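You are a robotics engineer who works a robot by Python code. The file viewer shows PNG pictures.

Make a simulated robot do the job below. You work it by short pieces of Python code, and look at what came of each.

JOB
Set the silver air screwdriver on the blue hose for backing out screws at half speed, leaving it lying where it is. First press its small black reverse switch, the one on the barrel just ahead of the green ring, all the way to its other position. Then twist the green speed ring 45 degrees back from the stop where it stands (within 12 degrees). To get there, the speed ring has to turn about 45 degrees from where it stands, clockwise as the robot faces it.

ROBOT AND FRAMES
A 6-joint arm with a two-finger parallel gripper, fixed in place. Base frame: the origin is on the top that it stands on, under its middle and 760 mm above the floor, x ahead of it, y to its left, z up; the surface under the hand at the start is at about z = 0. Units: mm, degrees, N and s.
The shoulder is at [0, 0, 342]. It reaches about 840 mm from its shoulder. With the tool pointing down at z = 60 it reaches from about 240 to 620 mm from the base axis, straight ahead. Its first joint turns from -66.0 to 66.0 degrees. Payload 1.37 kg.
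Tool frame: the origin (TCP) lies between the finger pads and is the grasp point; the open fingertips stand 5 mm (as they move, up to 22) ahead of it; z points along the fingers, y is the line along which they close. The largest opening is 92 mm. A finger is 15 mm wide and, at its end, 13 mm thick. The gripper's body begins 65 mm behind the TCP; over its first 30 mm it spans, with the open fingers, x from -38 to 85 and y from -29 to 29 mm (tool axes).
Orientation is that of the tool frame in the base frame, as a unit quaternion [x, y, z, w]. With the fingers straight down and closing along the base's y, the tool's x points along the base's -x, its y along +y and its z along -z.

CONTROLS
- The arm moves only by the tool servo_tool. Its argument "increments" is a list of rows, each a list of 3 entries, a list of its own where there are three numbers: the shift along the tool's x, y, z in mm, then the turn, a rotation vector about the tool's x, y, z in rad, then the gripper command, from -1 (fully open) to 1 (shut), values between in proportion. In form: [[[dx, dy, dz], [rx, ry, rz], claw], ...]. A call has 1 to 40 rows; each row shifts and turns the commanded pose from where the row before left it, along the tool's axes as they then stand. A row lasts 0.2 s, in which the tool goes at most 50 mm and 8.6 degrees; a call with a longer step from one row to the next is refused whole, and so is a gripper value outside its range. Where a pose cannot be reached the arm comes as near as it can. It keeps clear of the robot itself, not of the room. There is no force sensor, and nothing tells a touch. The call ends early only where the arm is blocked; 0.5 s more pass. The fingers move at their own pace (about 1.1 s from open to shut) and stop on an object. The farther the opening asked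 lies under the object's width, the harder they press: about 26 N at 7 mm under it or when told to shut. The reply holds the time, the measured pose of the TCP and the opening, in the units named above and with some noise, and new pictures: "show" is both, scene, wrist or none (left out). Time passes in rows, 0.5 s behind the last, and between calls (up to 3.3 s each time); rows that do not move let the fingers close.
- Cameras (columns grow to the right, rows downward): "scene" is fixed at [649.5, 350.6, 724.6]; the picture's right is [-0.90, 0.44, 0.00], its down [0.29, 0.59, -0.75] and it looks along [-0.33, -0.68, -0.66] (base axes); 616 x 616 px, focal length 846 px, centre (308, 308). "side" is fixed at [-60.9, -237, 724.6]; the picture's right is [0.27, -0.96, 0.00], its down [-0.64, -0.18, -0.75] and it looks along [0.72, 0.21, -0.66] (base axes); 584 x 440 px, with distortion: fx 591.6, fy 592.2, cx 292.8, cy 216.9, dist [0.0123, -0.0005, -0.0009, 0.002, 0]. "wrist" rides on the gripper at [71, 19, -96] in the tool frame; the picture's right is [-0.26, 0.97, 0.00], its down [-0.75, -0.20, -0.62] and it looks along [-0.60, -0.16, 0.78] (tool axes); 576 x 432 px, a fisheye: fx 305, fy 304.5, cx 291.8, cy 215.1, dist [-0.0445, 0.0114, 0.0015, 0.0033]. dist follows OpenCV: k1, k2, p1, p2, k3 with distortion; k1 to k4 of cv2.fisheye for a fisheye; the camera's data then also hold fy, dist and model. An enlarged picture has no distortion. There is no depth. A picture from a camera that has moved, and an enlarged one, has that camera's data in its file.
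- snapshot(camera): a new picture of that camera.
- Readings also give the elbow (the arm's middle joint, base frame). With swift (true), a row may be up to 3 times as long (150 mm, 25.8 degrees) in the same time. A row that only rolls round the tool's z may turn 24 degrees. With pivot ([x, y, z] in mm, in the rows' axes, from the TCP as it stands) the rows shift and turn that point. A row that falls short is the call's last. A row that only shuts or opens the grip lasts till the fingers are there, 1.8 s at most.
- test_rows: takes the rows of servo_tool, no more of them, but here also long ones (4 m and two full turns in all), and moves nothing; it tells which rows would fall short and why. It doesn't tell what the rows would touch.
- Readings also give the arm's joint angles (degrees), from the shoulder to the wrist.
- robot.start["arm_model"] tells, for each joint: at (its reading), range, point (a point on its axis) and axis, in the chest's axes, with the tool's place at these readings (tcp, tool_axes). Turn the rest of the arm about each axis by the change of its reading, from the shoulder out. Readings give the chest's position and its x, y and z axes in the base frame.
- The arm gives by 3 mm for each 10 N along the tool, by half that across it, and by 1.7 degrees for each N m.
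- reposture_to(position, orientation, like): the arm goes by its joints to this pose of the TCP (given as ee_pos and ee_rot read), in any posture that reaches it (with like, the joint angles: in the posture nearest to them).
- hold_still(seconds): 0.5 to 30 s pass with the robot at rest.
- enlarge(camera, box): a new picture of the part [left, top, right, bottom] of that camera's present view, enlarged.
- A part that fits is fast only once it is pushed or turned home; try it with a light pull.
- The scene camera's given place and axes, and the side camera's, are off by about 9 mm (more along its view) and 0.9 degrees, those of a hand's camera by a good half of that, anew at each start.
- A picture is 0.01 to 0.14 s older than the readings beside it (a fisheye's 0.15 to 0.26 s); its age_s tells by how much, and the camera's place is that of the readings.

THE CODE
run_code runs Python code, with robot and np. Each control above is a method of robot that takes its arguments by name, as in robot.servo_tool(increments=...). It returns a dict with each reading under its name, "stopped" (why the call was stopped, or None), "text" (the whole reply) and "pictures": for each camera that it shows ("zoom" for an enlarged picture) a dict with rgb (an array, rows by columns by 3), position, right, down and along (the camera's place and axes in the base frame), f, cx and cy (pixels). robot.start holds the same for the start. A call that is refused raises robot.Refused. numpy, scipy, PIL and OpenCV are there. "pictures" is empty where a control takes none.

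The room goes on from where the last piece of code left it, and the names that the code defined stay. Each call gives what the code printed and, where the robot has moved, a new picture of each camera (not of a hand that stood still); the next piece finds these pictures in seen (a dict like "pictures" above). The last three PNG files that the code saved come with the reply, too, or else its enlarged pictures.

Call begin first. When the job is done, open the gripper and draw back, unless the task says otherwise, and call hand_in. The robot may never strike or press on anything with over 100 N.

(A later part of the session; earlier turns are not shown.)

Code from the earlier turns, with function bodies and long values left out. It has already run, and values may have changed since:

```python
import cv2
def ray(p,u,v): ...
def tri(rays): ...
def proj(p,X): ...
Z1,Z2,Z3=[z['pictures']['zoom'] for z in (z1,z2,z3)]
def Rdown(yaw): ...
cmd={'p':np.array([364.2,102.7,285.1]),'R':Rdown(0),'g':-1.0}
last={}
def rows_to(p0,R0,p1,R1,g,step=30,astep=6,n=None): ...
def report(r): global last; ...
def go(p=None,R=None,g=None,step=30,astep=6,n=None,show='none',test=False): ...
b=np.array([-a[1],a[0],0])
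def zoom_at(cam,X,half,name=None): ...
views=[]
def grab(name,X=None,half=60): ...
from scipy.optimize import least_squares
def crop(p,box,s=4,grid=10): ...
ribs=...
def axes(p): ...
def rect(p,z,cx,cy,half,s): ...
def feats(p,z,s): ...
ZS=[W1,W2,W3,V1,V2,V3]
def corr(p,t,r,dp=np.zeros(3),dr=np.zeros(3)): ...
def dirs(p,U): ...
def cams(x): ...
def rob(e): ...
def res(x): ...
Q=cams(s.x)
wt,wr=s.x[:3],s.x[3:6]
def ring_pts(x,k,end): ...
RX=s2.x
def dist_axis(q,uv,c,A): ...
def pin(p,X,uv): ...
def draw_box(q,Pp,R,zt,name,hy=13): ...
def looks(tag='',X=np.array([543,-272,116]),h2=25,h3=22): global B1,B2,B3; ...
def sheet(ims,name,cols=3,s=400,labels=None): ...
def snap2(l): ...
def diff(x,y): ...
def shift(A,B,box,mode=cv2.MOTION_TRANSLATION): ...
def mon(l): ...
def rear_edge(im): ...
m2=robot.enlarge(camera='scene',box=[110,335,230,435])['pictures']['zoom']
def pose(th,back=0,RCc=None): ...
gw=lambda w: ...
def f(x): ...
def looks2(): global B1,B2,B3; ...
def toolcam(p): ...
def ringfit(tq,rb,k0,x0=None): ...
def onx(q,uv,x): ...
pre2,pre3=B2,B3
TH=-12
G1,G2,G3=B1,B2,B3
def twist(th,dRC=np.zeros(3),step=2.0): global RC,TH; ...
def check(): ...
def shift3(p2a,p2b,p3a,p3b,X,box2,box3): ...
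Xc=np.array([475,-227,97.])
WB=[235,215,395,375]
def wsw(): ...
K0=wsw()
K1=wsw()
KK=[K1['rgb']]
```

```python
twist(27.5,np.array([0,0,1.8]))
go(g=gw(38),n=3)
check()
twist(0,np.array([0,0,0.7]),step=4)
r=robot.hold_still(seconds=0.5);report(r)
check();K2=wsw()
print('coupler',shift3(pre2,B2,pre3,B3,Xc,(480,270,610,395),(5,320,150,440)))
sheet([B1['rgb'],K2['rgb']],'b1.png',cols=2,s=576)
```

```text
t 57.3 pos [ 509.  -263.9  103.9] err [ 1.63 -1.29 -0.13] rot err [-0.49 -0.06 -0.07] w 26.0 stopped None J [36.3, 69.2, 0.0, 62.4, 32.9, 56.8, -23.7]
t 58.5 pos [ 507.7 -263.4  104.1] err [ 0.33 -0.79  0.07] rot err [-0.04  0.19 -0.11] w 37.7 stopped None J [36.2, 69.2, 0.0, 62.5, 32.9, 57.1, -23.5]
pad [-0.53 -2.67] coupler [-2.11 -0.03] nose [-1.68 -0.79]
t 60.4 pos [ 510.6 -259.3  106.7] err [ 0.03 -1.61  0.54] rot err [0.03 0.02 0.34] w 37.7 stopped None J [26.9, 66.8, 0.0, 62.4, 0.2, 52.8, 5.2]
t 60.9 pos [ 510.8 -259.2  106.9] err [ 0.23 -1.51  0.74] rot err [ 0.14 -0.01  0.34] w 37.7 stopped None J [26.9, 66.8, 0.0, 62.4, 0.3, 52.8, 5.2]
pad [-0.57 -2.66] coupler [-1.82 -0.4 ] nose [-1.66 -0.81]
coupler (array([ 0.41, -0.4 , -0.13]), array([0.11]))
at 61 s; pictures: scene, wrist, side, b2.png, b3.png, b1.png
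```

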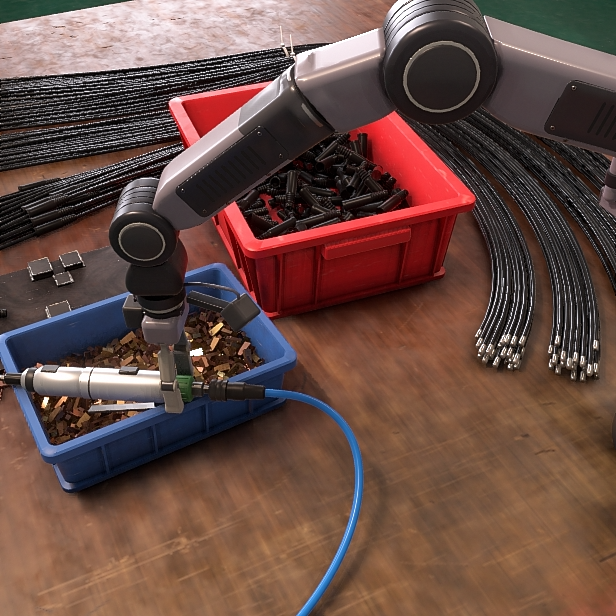

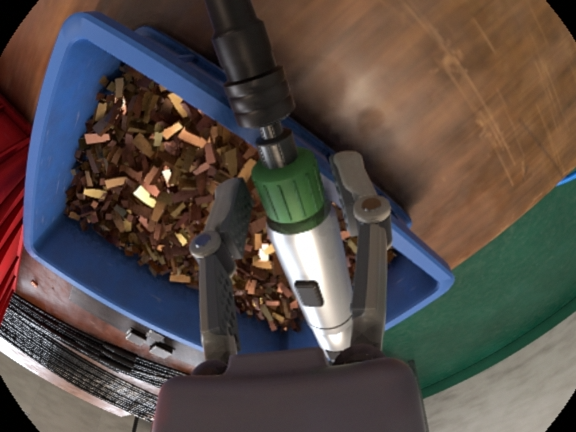

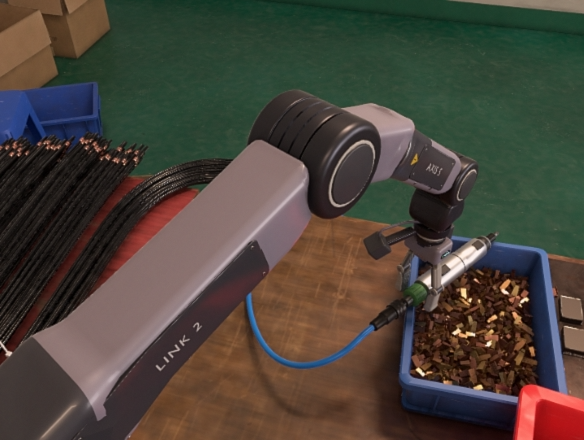

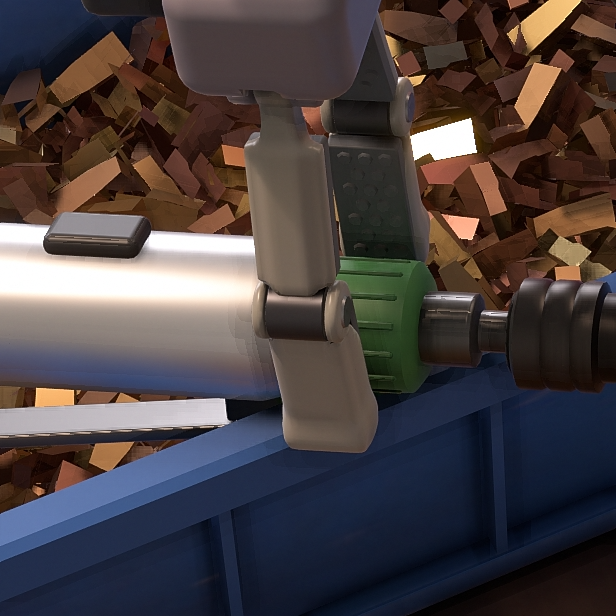

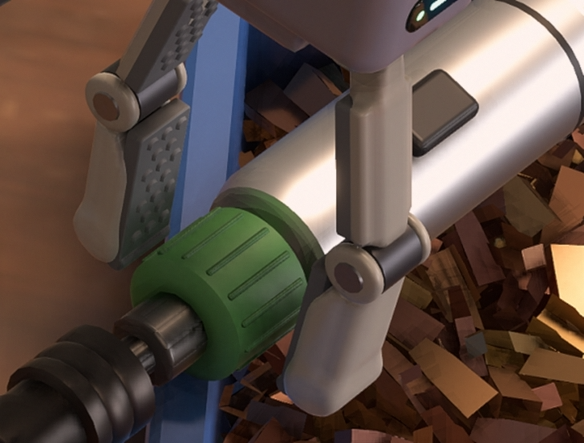

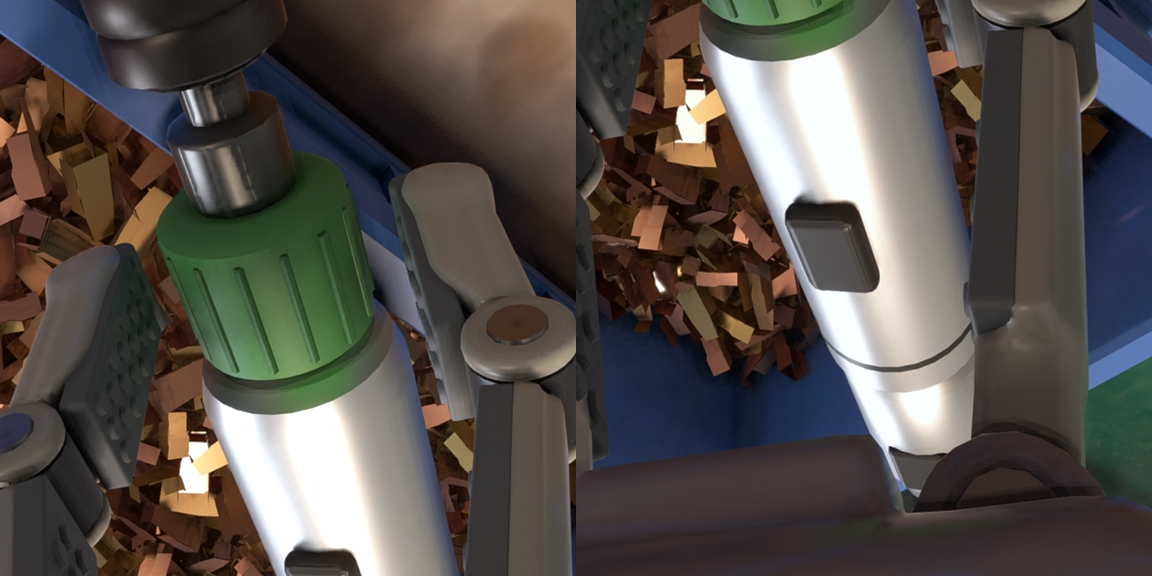

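```python
rf=ringfit(toolcam(B1),[((197,270),(238,372)),((238,269),(276,373)),((284,256),(317,361)),((322,232),(349,339))],-1);print(rf)
twist(0,b*0.5)
go(g=gw(29),n=2)
go(g=gw(22),n=3)
twist(0,np.array([0,0,-2.7]))
looks2();G1b=B1;K3=wsw()
twist(17)
check();K4=wsw()
print('coupler',shift3(pre2,B2,pre3,B3,Xc,(480,270,610,395),(5,320,150,440)))
print('ribs',shift(G1b['rgb'],B1['rgb'],(215,250,330,375))[0],'vs first grip',shift(G1['rgb'],B1['rgb'],(215,250,330,375))[0])
sheet([G1b['rgb'],K3['rgb'],B1['rgb'],K4['rgb']],'b1.png',cols=2,s=576)
```

```text
(array([ 0.  , -0.59, 13.17]), np.float64(-6.112128524029964), np.float64(0.9231397010046102))
t 61.1 pos [ 510.8 -259.3  106.9] err [-0.03 -2.03  0.74] rot err [ 0.14 -0.01  0.34] w 37.7 stopped None J [26.9, 66.8, 0.0, 62.4, 0.3, 52.8, 5.2]
t 61.9 pos [ 510.9 -258.9  106.8] err [ 0.07 -1.63  0.64] rot err [ 0.14 -0.01  0.34] w 28.5 stopped None J [26.8, 66.8, 0.0, 62.4, 0.3, 52.8, 5.2]
t 63.1 pos [ 510.9 -259.   106.8] err [ 0.07 -1.73  0.64] rot err [0.03 0.02 0.34] w 25.9 stopped None J [26.9, 66.8, 0.0, 62.4, 0.3, 52.8, 5.2]
t 63.5 pos [ 510.9 -259.   106.8] err [ 0.07 -1.73  3.34] rot err [0.03 0.02 0.34] w 25.9 stopped None J [26.9, 66.8, 0.0, 62.4, 0.3, 52.8, 5.2]
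t 65.6 pos [ 507.8 -263.2  105.7] err [-1.02 -2.81  2.79] rot err [-0.17  0.14  0.04] w 25.9 stopped None J [32.9, 67.4, 0.0, 63.0, 20.9, 53.6, -13.3]
pad [-0.69 -3.67] coupler [-2.52 -1.53] nose [-2.09 -1.63]
coupler (array([ 0.9 , -1.21, -0.09]), array([0.46]))
ribs [ 1.54 -0.47] vs first grip [5.56 1.88]
at 66 s; pictures: scene, wrist, side, b2.png, b3.png, b1.png
```

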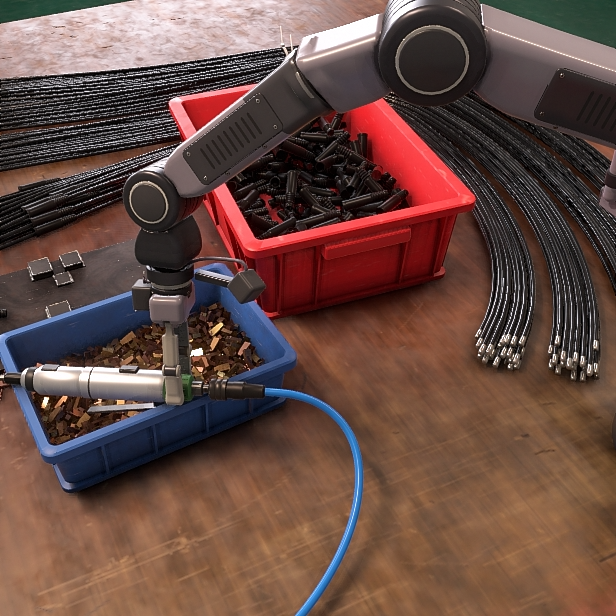

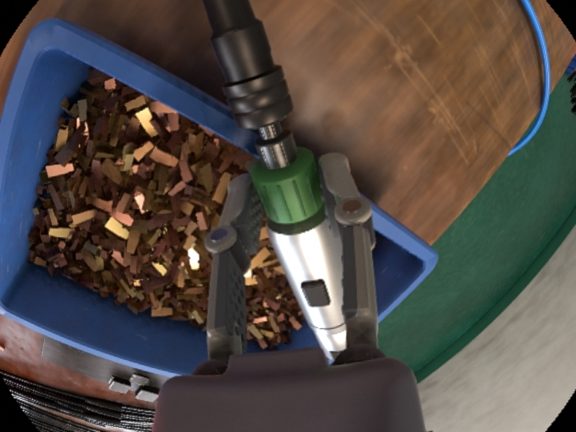

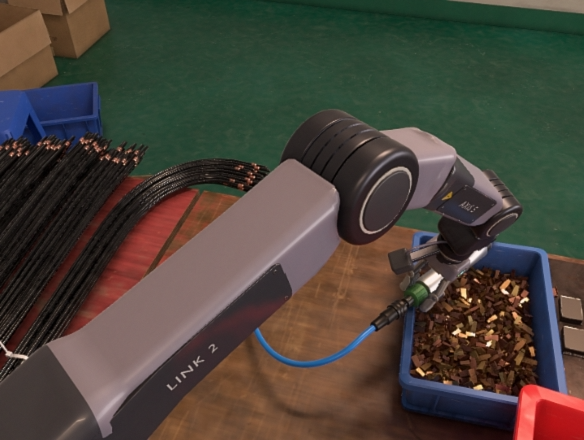

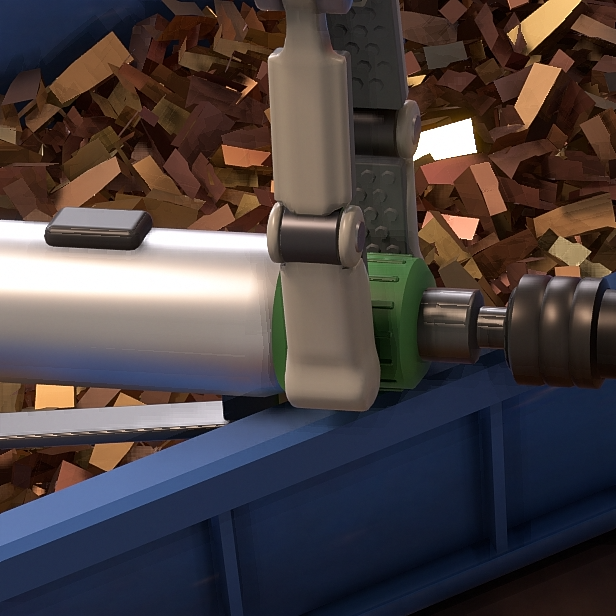

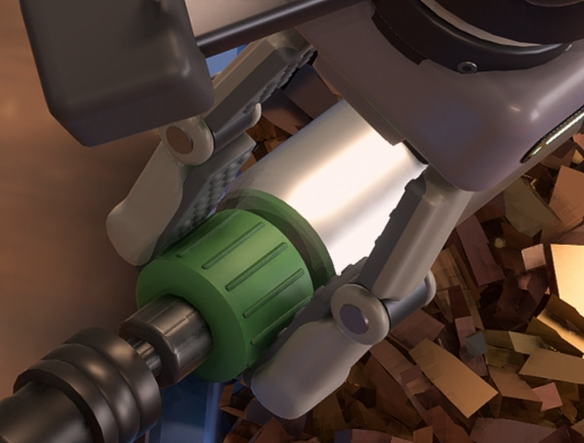

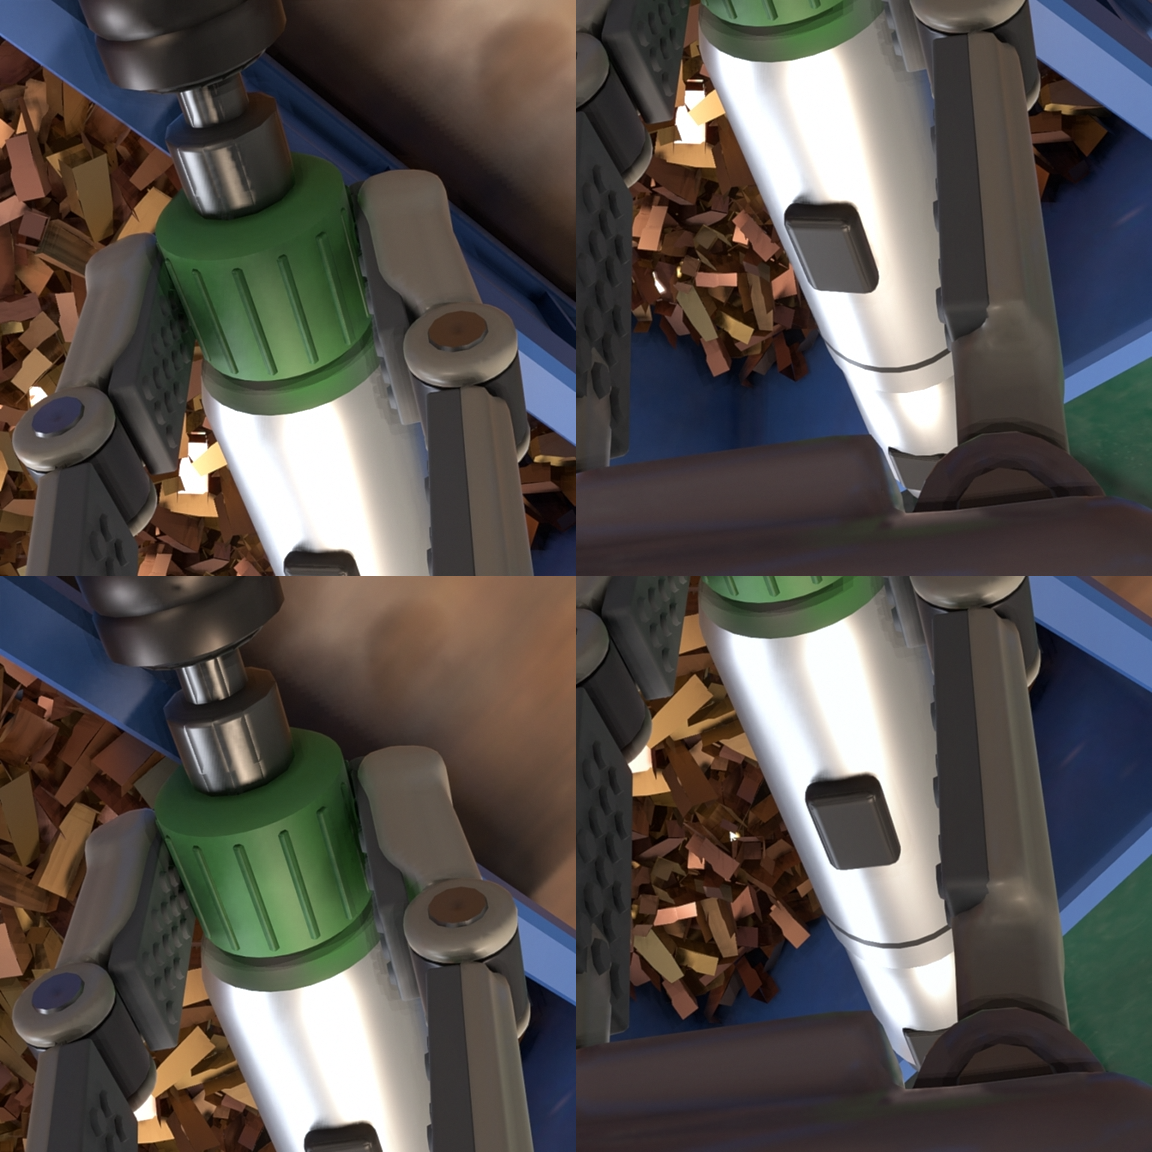

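```python
from scipy import ndimage as ndi
def sw_mask(p,seed,thr=110):
    g=p['rgb'].astype(float).mean(2)
    m=ndi.binary_opening(ndi.binary_fill_holes(ndi.binary_opening(g<thr,iterations=1))if False else (g<thr),iterations=3)
    lab,n=ndi.label(m);mm=ndi.binary_fill_holes(lab==lab[seed[1],seed[0]])
    return mm
def sw_model(q,c,A,U,B,s,phi,h=19.9):
    n=np.cos(phi)*U+np.sin(phi)*B;t=-np.sin(phi)*U+np.cos(phi)*B
    pts=[]
    for sx in (-1,1):
        for sy in (-1,1):
            for hz in (h-1.8,h-3.2):
                for az in np.radians(np.arange(0,360,30)):
                    for el in np.radians([-60,-30,0,30,60,90]):
                        pts.append(c+A*(s+sx*8.2+1.8*np.cos(el)*np.cos(az))+t*(sy*4.3+1.8*np.cos(el)*np.sin(az))+n*(hz+1.8*np.sin(el)))
    uv=proj(q,np.array(pts)).astype(np.float32);hull=cv2.convexHull(uv);mo=cv2.moments(hull)
    return np.array([mo['m10']/mo['m00'],mo['m01']/mo['m00']]),hull[:,0],mo['m00']
def sw_angle(q,p,seed,c,A,U,s0=55,draw=None):
    B=np.cross(A,U)*-1 if False else np.cross(U,A)
    m=sw_mask(p,seed);cy,cx=ndi.center_of_mass(m)
    s=least_squares(lambda x:sw_model(q,c,A,U,B,x[0],x[1])[0]-[cx,cy],[s0,0.01],diff_step=1e-2,x_scale=[1,.05],jac=lambda x:np.stack([(sw_model(q,c,A,U,B,x[0]+.3,x[1])[0]-sw_model(q,c,A,U,B,x[0]-.3,x[1])[0])/.6,(sw_model(q,c,A,U,B,x[0],x[1]+.02)[0]-sw_model(q,c,A,U,B,x[0],x[1]-.02)[0])/.04],1))
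    _,hull,ar=sw_model(q,c,A,U,B,*s.x)
    im=p['rgb'].copy();cv2.polylines(im,[np.round(hull).astype(np.int32)],True,(255,0,0),1)
    return round(s.x[0],1),round(np.degrees(s.x[1]),1),int(m.sum()),int(ar),im
At=np.array([-1.,0,0]);Ut=np.array([0,0,-1.])
print(np.cross(Ut,At))
rfK3=ringfit(toolcam(G1b),[((196,270),(237,373)),((237,270),(275,374)),((282,256),(316,362)),((320,233),(348,340))],-1)
rfK4=ringfit(toolcam(B1),[((196,270),(237,373)),((238,269),(276,373)),((284,256),(317,361)),((321,232),(349,339))],-1)
print(rfK3,rfK4)
ims=[]
for K,rf_,seed in ((K2,rf,(255,250)),(K3,rfK3,(255,250)),(K4,rfK4,(277,245))):
    o=sw_angle(toolcam(K),K,seed,rf_[0],At,Ut);print(o[:4],'rib-switch',rf_[1]-o[1]);ims.append(o[4])
# the start, in the base frame
yw,pt=RX[3],np.radians(-2.3);A0=np.array([np.cos(yw)*np.cos(pt),np.sin(yw)*np.cos(pt),np.sin(pt)]);B0=np.array([-np.sin(yw),np.cos(yw),0]);U0=np.cross(A0,B0)
for i,seed in ((3,(285,464)),(4,(100,320)),(5,(459,310))):
    o=sw_angle(Q[i],ZS[i],seed,np.array([508.95,-255.13,95.5]),A0,U0,46);print(o[:4]);ims.append(o[4])
sheet(ims,'s.png',s=500)
```

```text
[0. 1. 0.]
(array([ 0.05, -0.74, 13.01]), np.float64(-6.21429697379898), np.float64(1.0652512110188948)) (array([ 0.22, -0.7 , 12.85]), np.float64(-5.565081504989726), np.float64(0.8558823036683247))
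(np.float64(55.4), np.float64(-14.4), 6166, 6755) rib-switch 8.287871475970036
(np.float64(55.4), np.float64(-14.3), 6121, 6767) rib-switch 8.08570302620102
(np.float64(55.3), np.float64(-2.5), 6366, 7040) rib-switch -3.0650815049897258
(np.float64(46.4), np.float64(-7.4), 4739, 5351)
(np.float64(23.6), np.float64(-10.7), 79090, 8270)
(np.float64(45.8), np.float64(-6.5), 7001, 7276)
at 66 s; pictures: s.png
```

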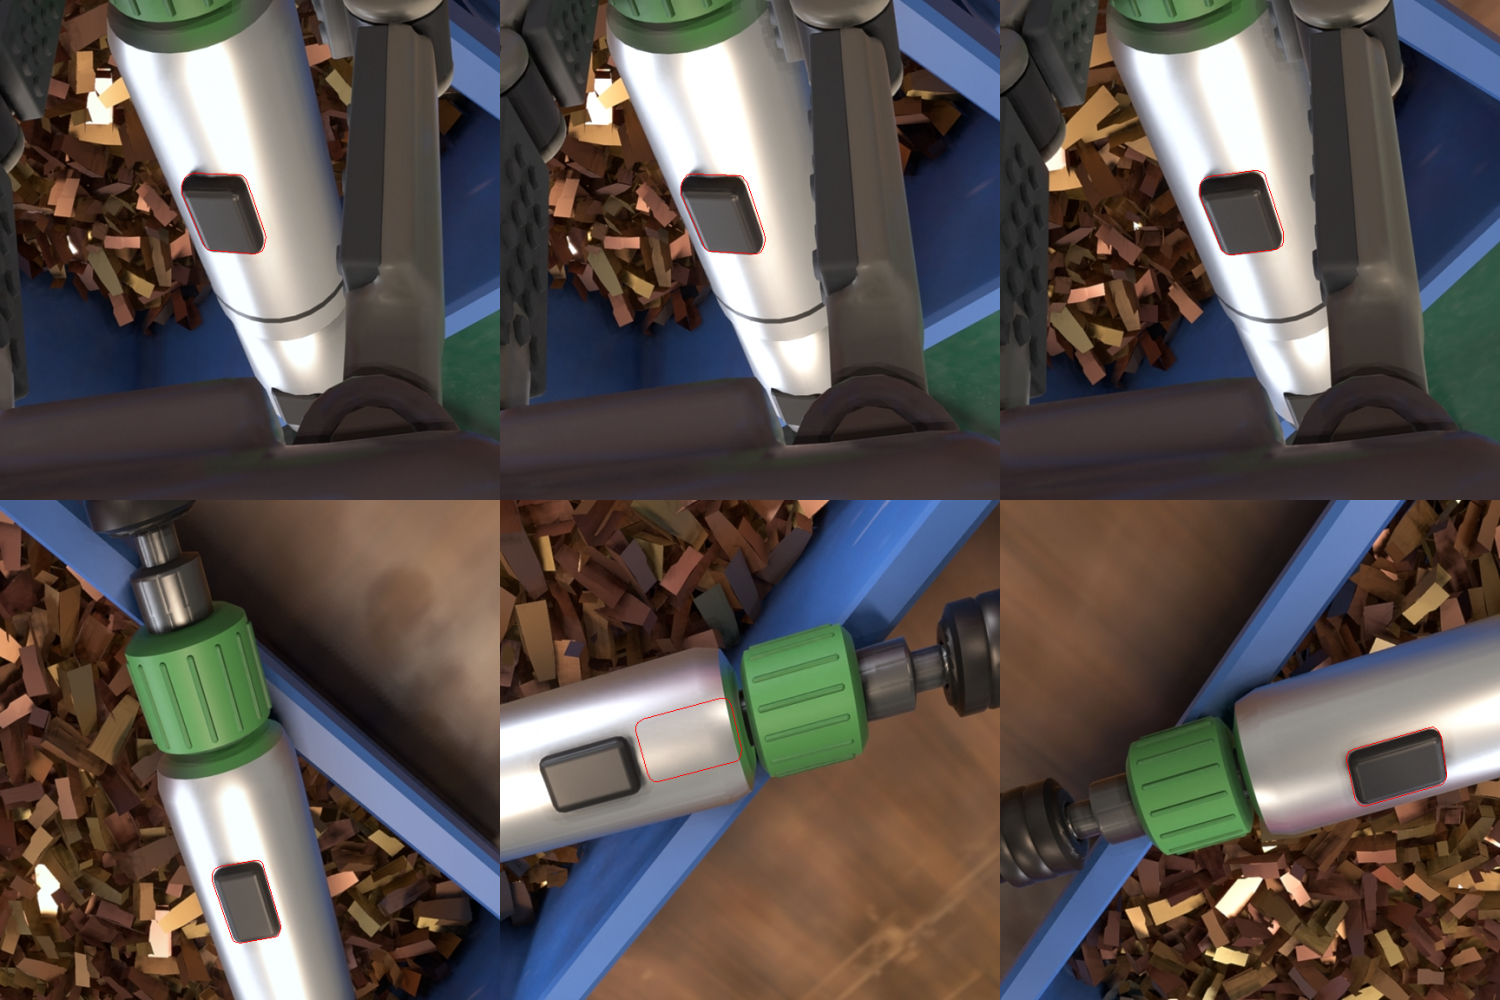

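```python
def measure(seed=(285,245)):
    global KL
    KL=wsw();d=shift(G1b['rgb'],B1['rgb'],(215,250,330,375))[0]
    base=np.array([((196,270),(237,373)),((237,270),(275,374)),((282,256),(316,362)),((320,233),(348,340))],float)+d
    rf_=ringfit(toolcam(B1),base,-1)
    o=sw_angle(toolcam(KL),KL,seed,rf_[0],At,Ut)
    print('ribs shift',d,'ring',rf_[0],'rib',round(rf_[1],1),'switch',o[:4],'turned',round(12.86+25.71-(rf_[1]-o[1]),1),'body roll',round(TH-o[1]-7,1))
    sheet([B1['rgb'],o[4]],'b1.png',cols=2,s=576)
measure()
twist(21);check();measure()
```

```text
ribs shift [ 1.54 -0.47] ring [ 0.04 -0.53 13.05] rib -6.2 switch (np.float64(55.4), np.float64(-3.1), 6265, 7001) turned 41.7 body roll 13.1
t 66.2 pos [ 507.5 -263.5  105.3] err [-0.86 -2.41  2.68] rot err [-0.59 -0.03  0.11] w 25.9 stopped None J [34.1, 67.7, 0.0, 63.4, 25.4, 54.0, -17.4]
pad [-0.28 -4.63] coupler [-2.74 -0.64] nose [-2.09 -1.65]
ribs shift [ 1.88 -0.16] ring [ 0.01 -0.49 13.01] rib -6.2 switch (np.float64(55.1), np.float64(0.8), 6455, 7061) turned 45.6 body roll 13.2
at 66 s; pictures: scene, wrist, side, b2.png, b3.png, b1.png
```

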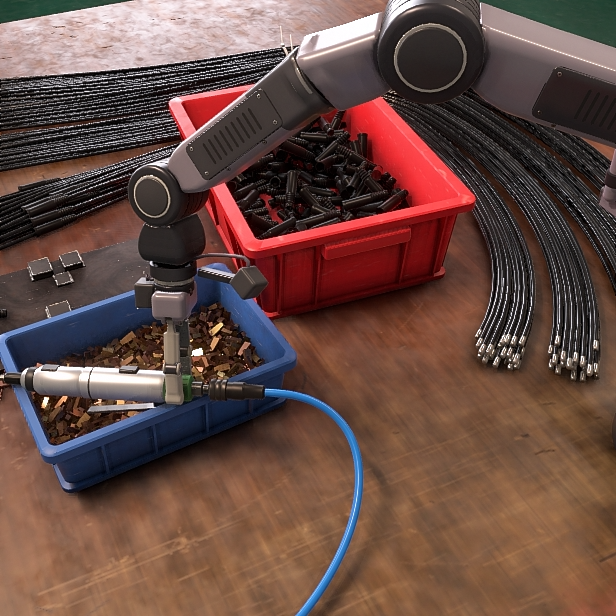

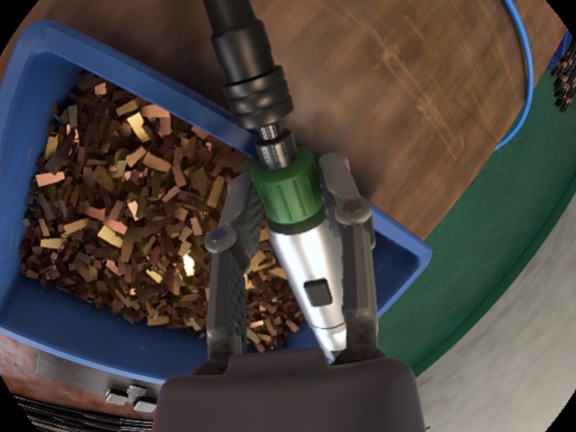

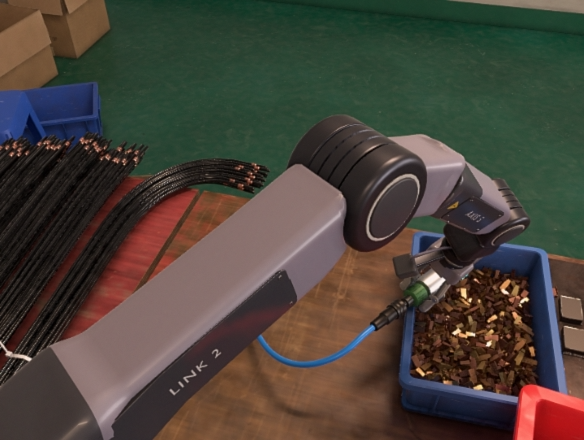

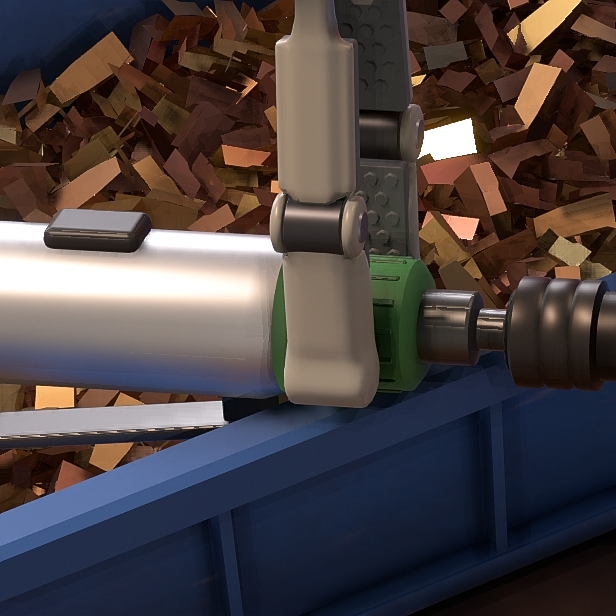

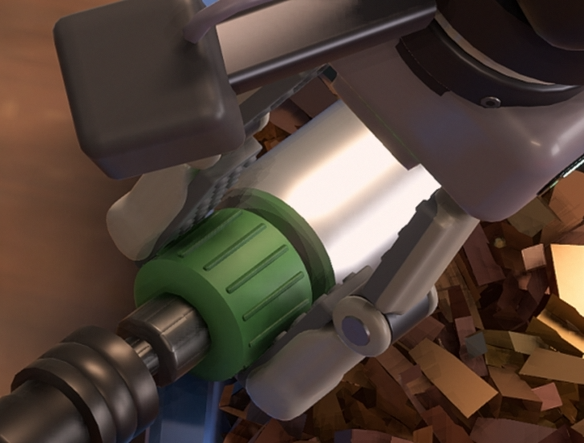

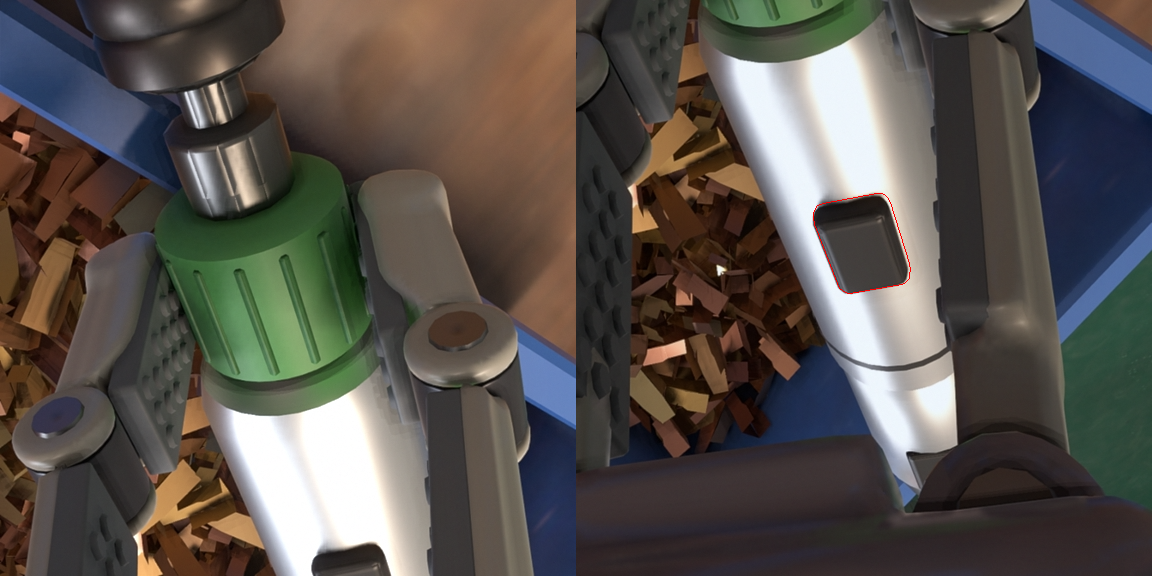

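```python
twist(21,np.array([0,0,2.6]))
twist(15);check();measure()
```

```text
t 66.8 pos [ 508.  -261.2  105.1] err [-0.36 -0.11 -0.12] rot err [-0.48 -0.13 -0.16] w 25.9 stopped None J [34.1, 67.7, 0.0, 63.5, 25.9, 54.0, -17.4]
t 67.8 pos [ 509.5 -260.2  105.8] err [ 0.44 -0.17  0.17] rot err [ 0.11 -0.02 -0.19] w 25.9 stopped None J [32.1, 67.1, 0.0, 63.3, 19.0, 53.0, -11.1]
pad [-1.69 -0.96] coupler [-2.86  2.24] nose [-1.76 -0.82]
ribs shift [ 1.88 -0.64] ring [ 0.04 -0.48 13.07] rib -6.2 switch (np.float64(55.6), np.float64(5.5), 6418, 7053) turned 50.3 body roll 2.5
at 68 s; pictures: scene, wrist, side, b2.png, b3.png, b1.png
```

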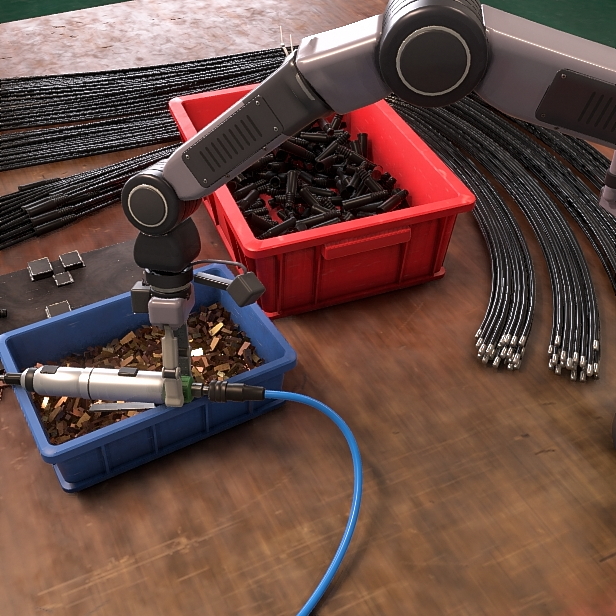

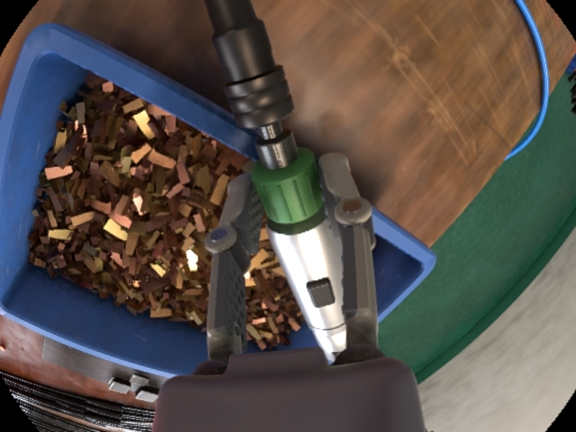

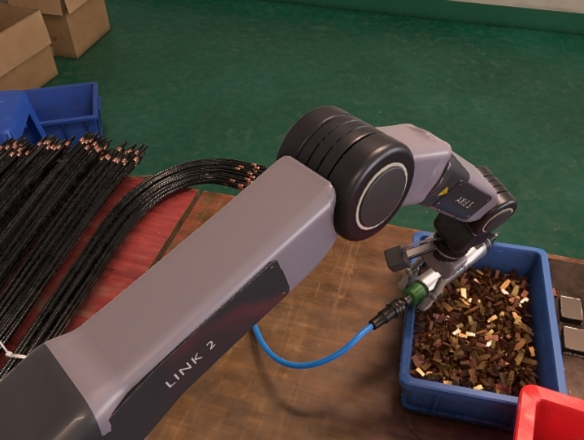

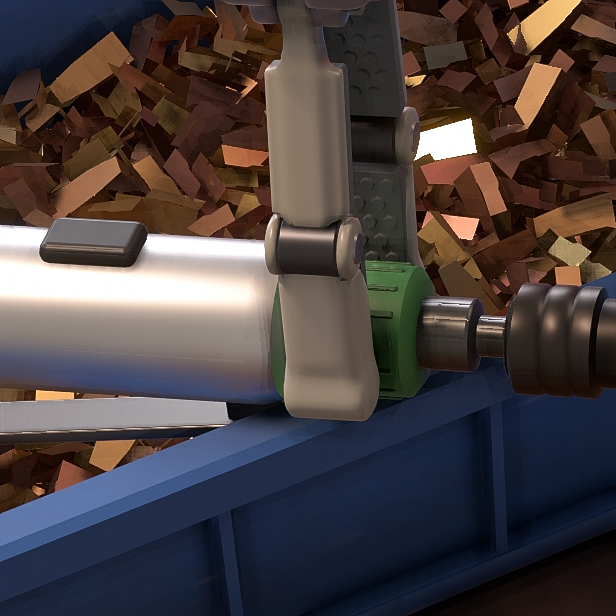

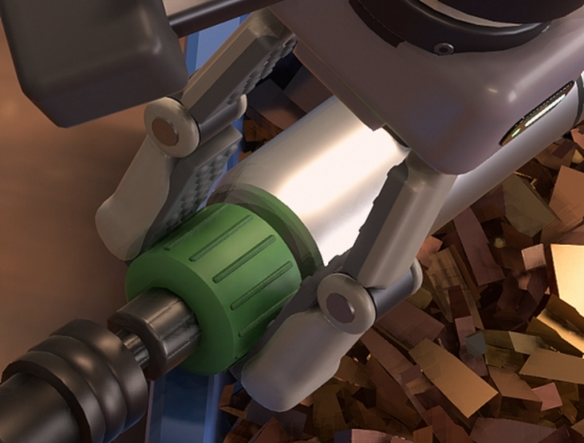

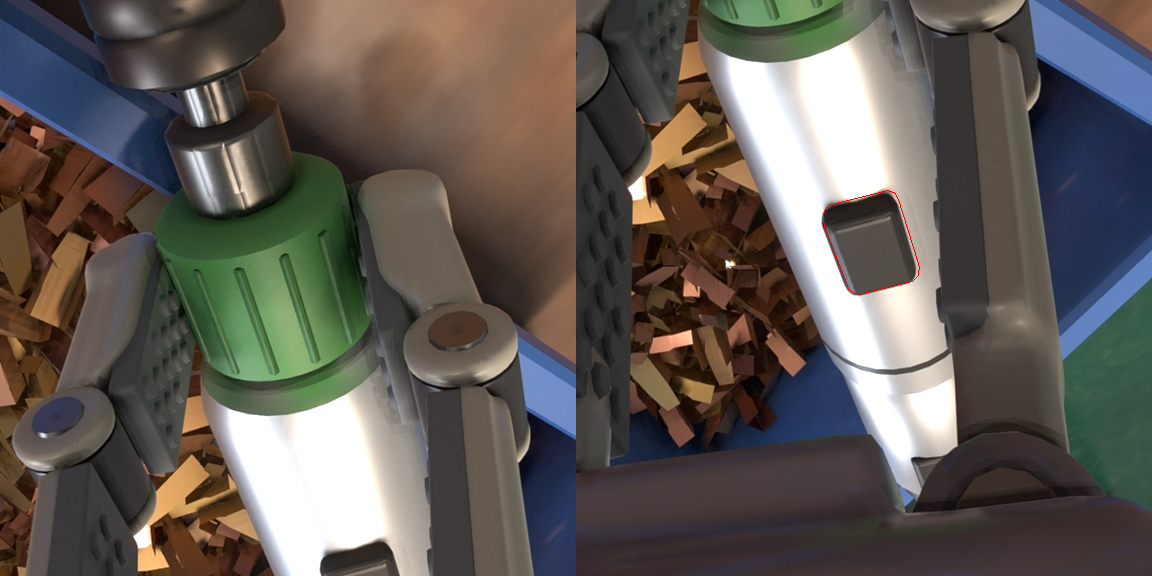

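```python
print('coupler',shift3(pre2,B2,pre3,B3,Xc,(480,270,610,395),(5,320,150,440)))
twist(15,np.array([0,0,-2.6])-b*1.0)
check();measure()
twist(10);check();measure()
print('coupler',shift3(pre2,B2,pre3,B3,Xc,(480,270,610,395),(5,320,150,440)))
```

```text
coupler (array([0.35, 1.41, 0.27]), array([0.09]))
t 68.2 pos [ 509.4 -260.3  105.8] err [0.88 0.57 2.77] rot err [ 0.22 -0.05 -0.19] w 25.9 stopped None J [32.1, 67.1, 0.0, 63.4, 19.3, 52.9, -11.4]
pad [-1.61 -1.01] coupler [-2.81  2.23] nose [-1.69 -0.85]
ribs shift [ 1.85 -0.6 ] ring [ 0.04 -0.48 13.06] rib -6.2 switch (np.float64(55.6), np.float64(5.4), 6487, 7059) turned 50.2 body roll 2.6
t 69.2 pos [ 509.3 -259.6  106.6] err [0.19 0.37 3.33] rot err [ 0.19 -0.33  0.  ] w 25.9 stopped None J [30.4, 66.6, 0.0, 63.7, 13.3, 51.7, -6.2]
pad [-2.34  0.28] coupler [-2.48  1.54] nose [-1.65 -0.69]
ribs shift [ 1.46 -0.16] ring [ 0.02 -0.54 13.01] rib -6.2 switch (np.float64(55.3), np.float64(5.3), 6517, 7077) turned 50.1 body roll -2.3
coupler (array([0.27, 0.86, 0.22]), array([0.07]))
at 69 s; pictures: scene, wrist, side, b2.png, b3.png, b1.png
```

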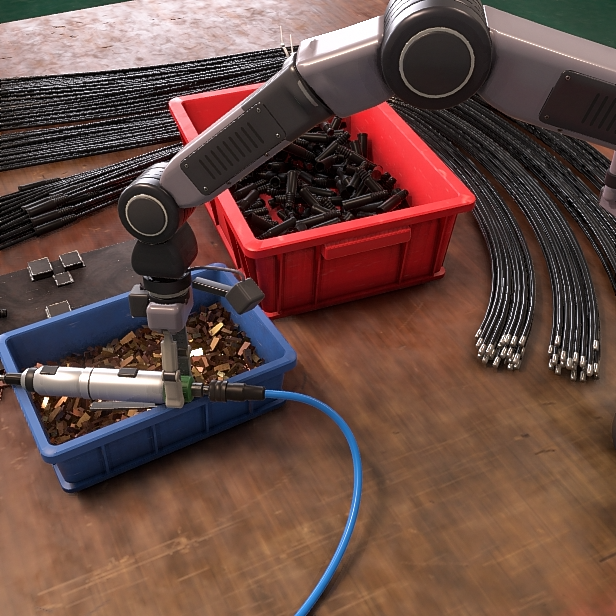

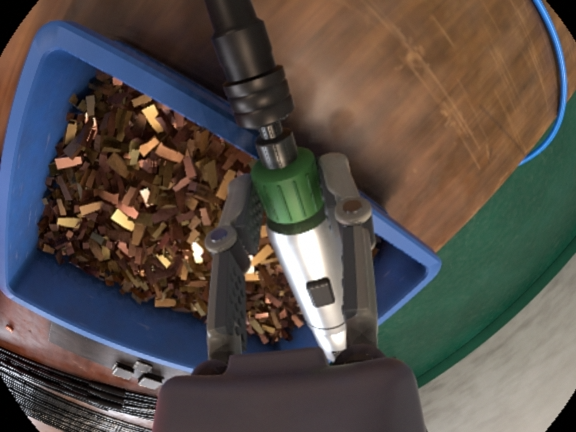

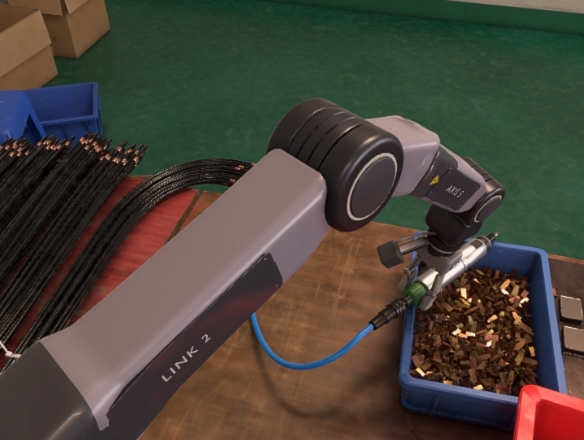

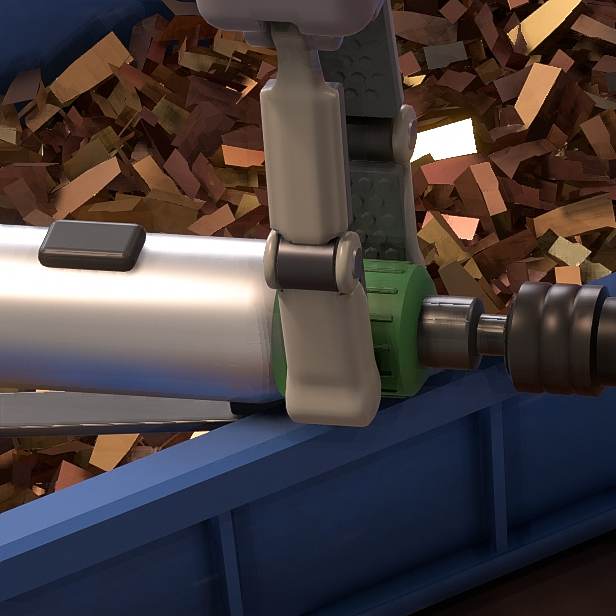

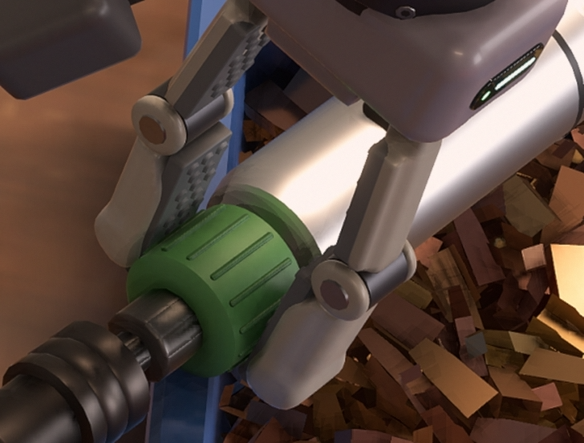

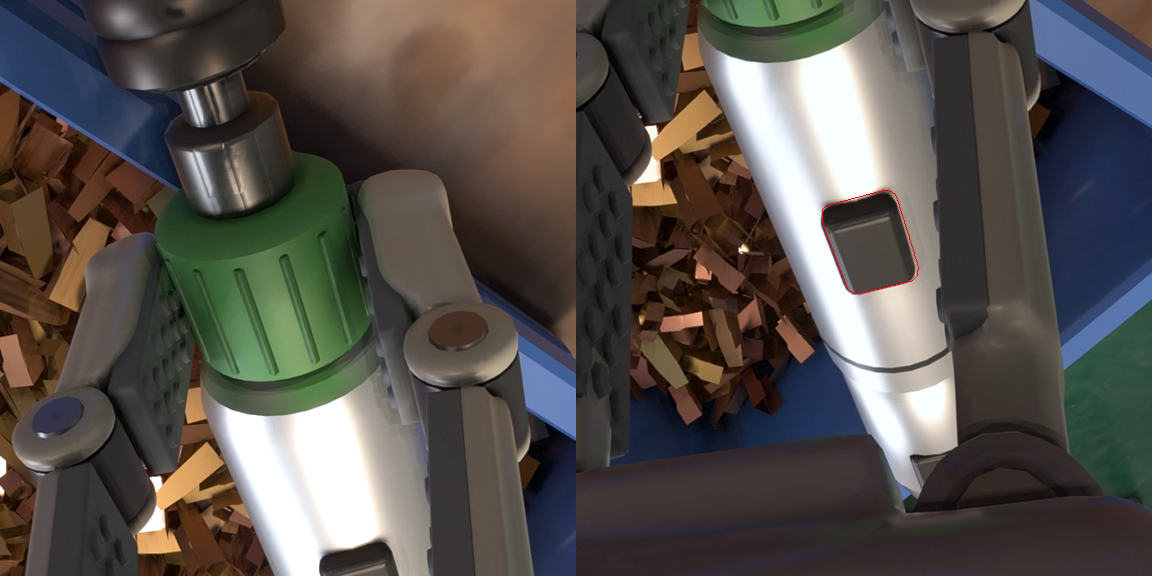

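```python
twist(11.5,np.array([0,0,2.4]))
go(g=gw(42),n=3)
p,R=pose(11.5,50);go(p,R,step=8)
go(np.array([530,-263,190]),Rdown(-32.5),g=-1,step=15)
grab('v1')
go(np.array([530,-263,190])+b*10,Rdown(-32.5+90),astep=12)
grab('v2')
go(np.array([530,-263,190]),Rdown(-32.5),astep=12)
go(np.array([530,-263,190])-b*10,Rdown(-32.5-90),astep=12)
grab('v3')
```

```text
t 69.6 pos [ 509.7 -261.   106.4] err [ 0.77 -0.76  0.79] rot err [-0.28 -0.13  0.11] w 25.9 stopped None J [30.9, 66.7, 0.0, 63.7, 14.5, 51.9, -7.6]
t 70.7 pos [ 509.7 -261.1  106.4] err [ 0.77 -0.86  0.79] rot err [-0.04  0.29  0.05] w 41.6 stopped None J [30.9, 67.0, 0.0, 63.0, 14.3, 52.8, -7.2]
t 72.4 pos [ 506.1 -269.6  155.3] err [ 1.08 -0.03  0.72] rot err [-0.04  0.29  0.05] w 41.6 stopped None J [31.9, 62.2, 0.0, 63.0, 13.4, 57.7, -6.8]
t 73.5 pos [ 530.3 -263.5  190.6] err [ 0.3 -0.5  0.6] rot err [-0.11  0.03 -0.02] w 87.5 stopped None J [26.3, 61.2, 0.0, 56.5, -0.1, 62.3, 6.2]
t 75.9 pos [ 535.9 -253.9  191.6] err [0.53 0.67 1.6 ] rot err [0.   0.   0.24] w 91.7 stopped None J [25.4, 61.2, 0.0, 56.2, 0.1, 62.5, -83.2]
t 78.4 pos [ 529.6 -262.6  190.8] err [-0.4  0.4  0.8] rot err [-0.08  0.14 -0.13] w 91.7 stopped None J [26.3, 61.0, 0.0, 56.8, -0.1, 62.2, 6.4]
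t 80.3 pos [ 524.5 -271.5  190.8] err [-0.13 -0.07  0.8 ] rot err [ 0.2   0.11 -0.27] w 91.7 stopped None J [27.4, 61.0, 0.0, 56.9, 0.1, 62.3, 95.3]
at 81 s; pictures: scene, wrist, side, v1.png, v2.png, v3.png
```

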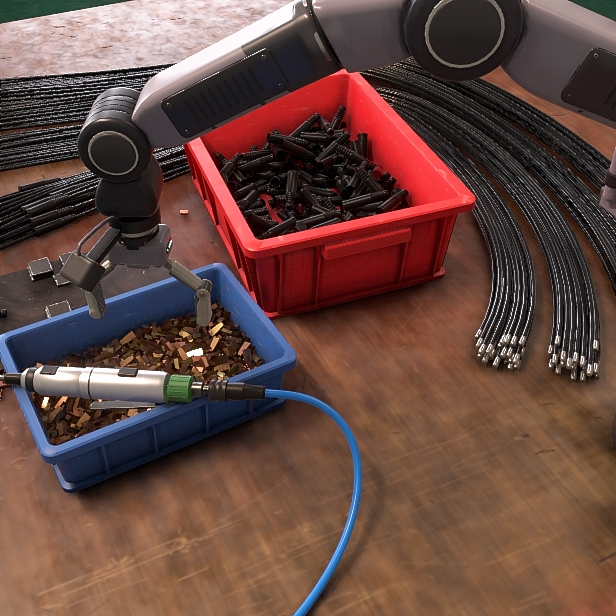

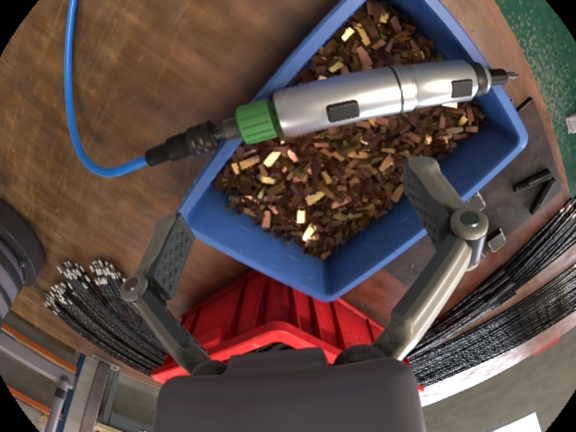

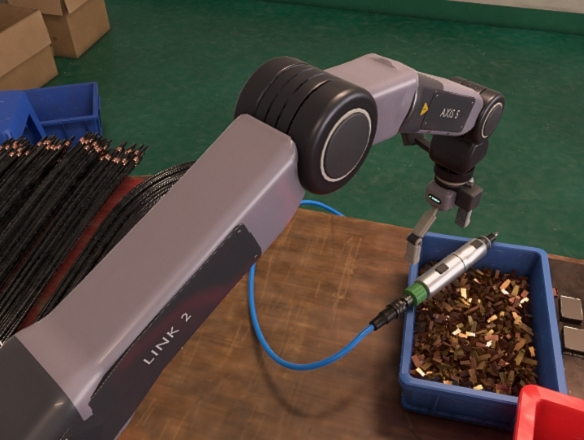

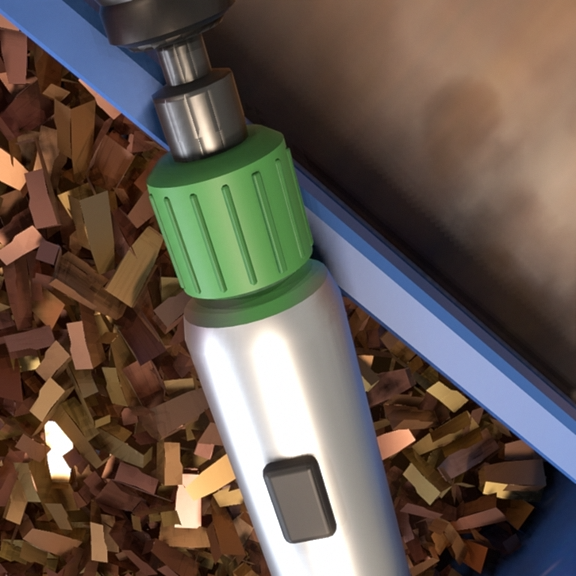

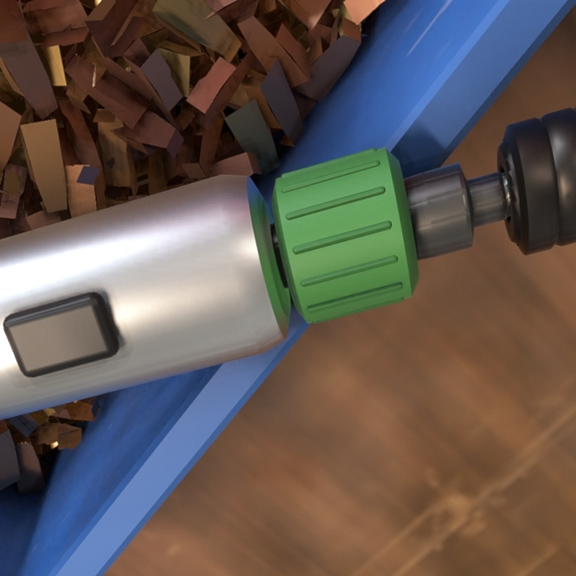

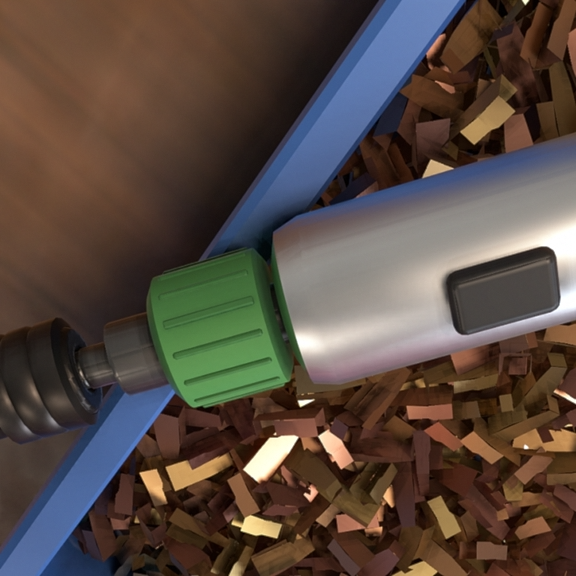

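```python
N=[corr(v['zoom'],wt,wr) for v in views[3:6]]
nr=[[((165,198),(201,291)),((192,195),(225,290)),((225,186),(255,282)),((256,173),(283,270)),((277,159),(302,256))],
    [((379,163),(283,191)),((384,190),(287,217)),((391,224),(293,252)),((397,259),(302,286)),((401,284),(308,311))],
    [((158,299),(248,271)),((163,325),(255,298)),((173,356),(263,330)),((184,383),(271,359))]]
def fitset(Qs,rb,sw):
    O=[(0,k-2,e,rb[0][k][e]) for k in range(5) for e in (0,1)]+[(1,k-3,e,rb[1][k][e]) for k in range(5) for e in (0,1)]+[(2,2-k,e,rb[2][k][e]) for k in range(4) for e in (0,1)]
    def f(x):
        xx=np.r_[x[:3],np.radians(-32.4),np.radians(-2.3),13.6,8.86,x[3],np.radians(360/14)]
        qs=[dict(q,position=q['position']+x[6+3*i:9+3*i]) for i,q in enumerate(Qs)]
        o=[proj(qs[i],ring_pts(xx,k,e))[0]-uv for i,k,e,uv in O]
        yw,pt=xx[3],xx[4];A=np.array([np.cos(yw)*np.cos(pt),np.sin(yw)*np.cos(pt),np.sin(pt)]);B=np.array([-np.sin(yw),np.cos(yw),0]);U=np.cross(A,B)
        X=x[:3]+A*x[4]+19.8*(np.cos(x[5])*U+np.sin(x[5])*B)
        o+=[proj(q,X)[0]-uv for q,uv in zip(qs,sw)]+[x[6:]/0.7]
        return np.concatenate(o)
    s=least_squares(f,np.r_[509,-255,95.5,0.1,50,-0.1,np.zeros(9)]);x=s.x
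    print('centre',x[:3],'rib',np.degrees(x[3]).round(1),'switch along',x[4].round(1),'angle',np.degrees(x[5]).round(1),'rms',np.sqrt(np.mean(s.fun**2)).round(2));return x
x0=fitset([corr(v['zoom'],wt,wr) for v in views[:3]],[ribs['V1'],ribs['V2'],ribs['V3']],[(285,464),(100,320),(459,310)])
x1=fitset(N,nr,[(300,503),(56,338),(506,295)])
print('ring turned on the barrel',2*360/14-np.degrees((x1[3]-x1[5])-(x0[3]-x0[5])),'switch travel',x1[4]-x0[4])
go(np.array([500,-240,240]),Rdown(-32.5),astep=12,step=15)
go(np.array([400,-60,290]),Rdown(-8))
robot.hold_still(seconds=3)
e1=robot.enlarge(camera='scene',box=[0,310,290,460])['pictures']['zoom']
e2=robot.enlarge(camera='scene',box=[110,335,230,435])['pictures']['zoom']
print('switch px',shift(m2['rgb'],e2['rgb'],(38,212,155,272))[0],'coupler px',shift(m2['rgb'],e2['rgb'],(470,270,560,390))[0],'bin px',shift(Z1['rgb'],e1['rgb'],(60,420,260,540))[0])
sheet([Z1['rgb'],e1['rgb'],Z2['rgb'],e2['rgb']],'fin.png',cols=2,s=616)
```

```text
centre [ 509.16 -255.39   93.45] rib 3.9 switch along 46.2 angle -7.4 rms 1.32
centre [ 509.65 -255.76   93.97] rib 9.5 switch along 54.7 angle -5.1 rms 1.05
ring turned on the barrel 48.03327292959423 switch travel 8.482738289875662
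Traceback (most recent call last):
  File "code43", line 21, in <module>
    go(np.array([500,-240,240]),Rdown(-32.5),astep=12,step=15)
    ~~^^^^^^^^^^^^^^^^^^^^^^^^^^^^^^^^^^^^^^^^^^^^^^^^^^^^^^^^
  File "code3", line 28, in go
    r=robot.servo_tool(increments=rows,show=show)
Refused: row 1 steps farther than a row can; nothing moved
at 81 s; pictures: scene, wrist, side
```

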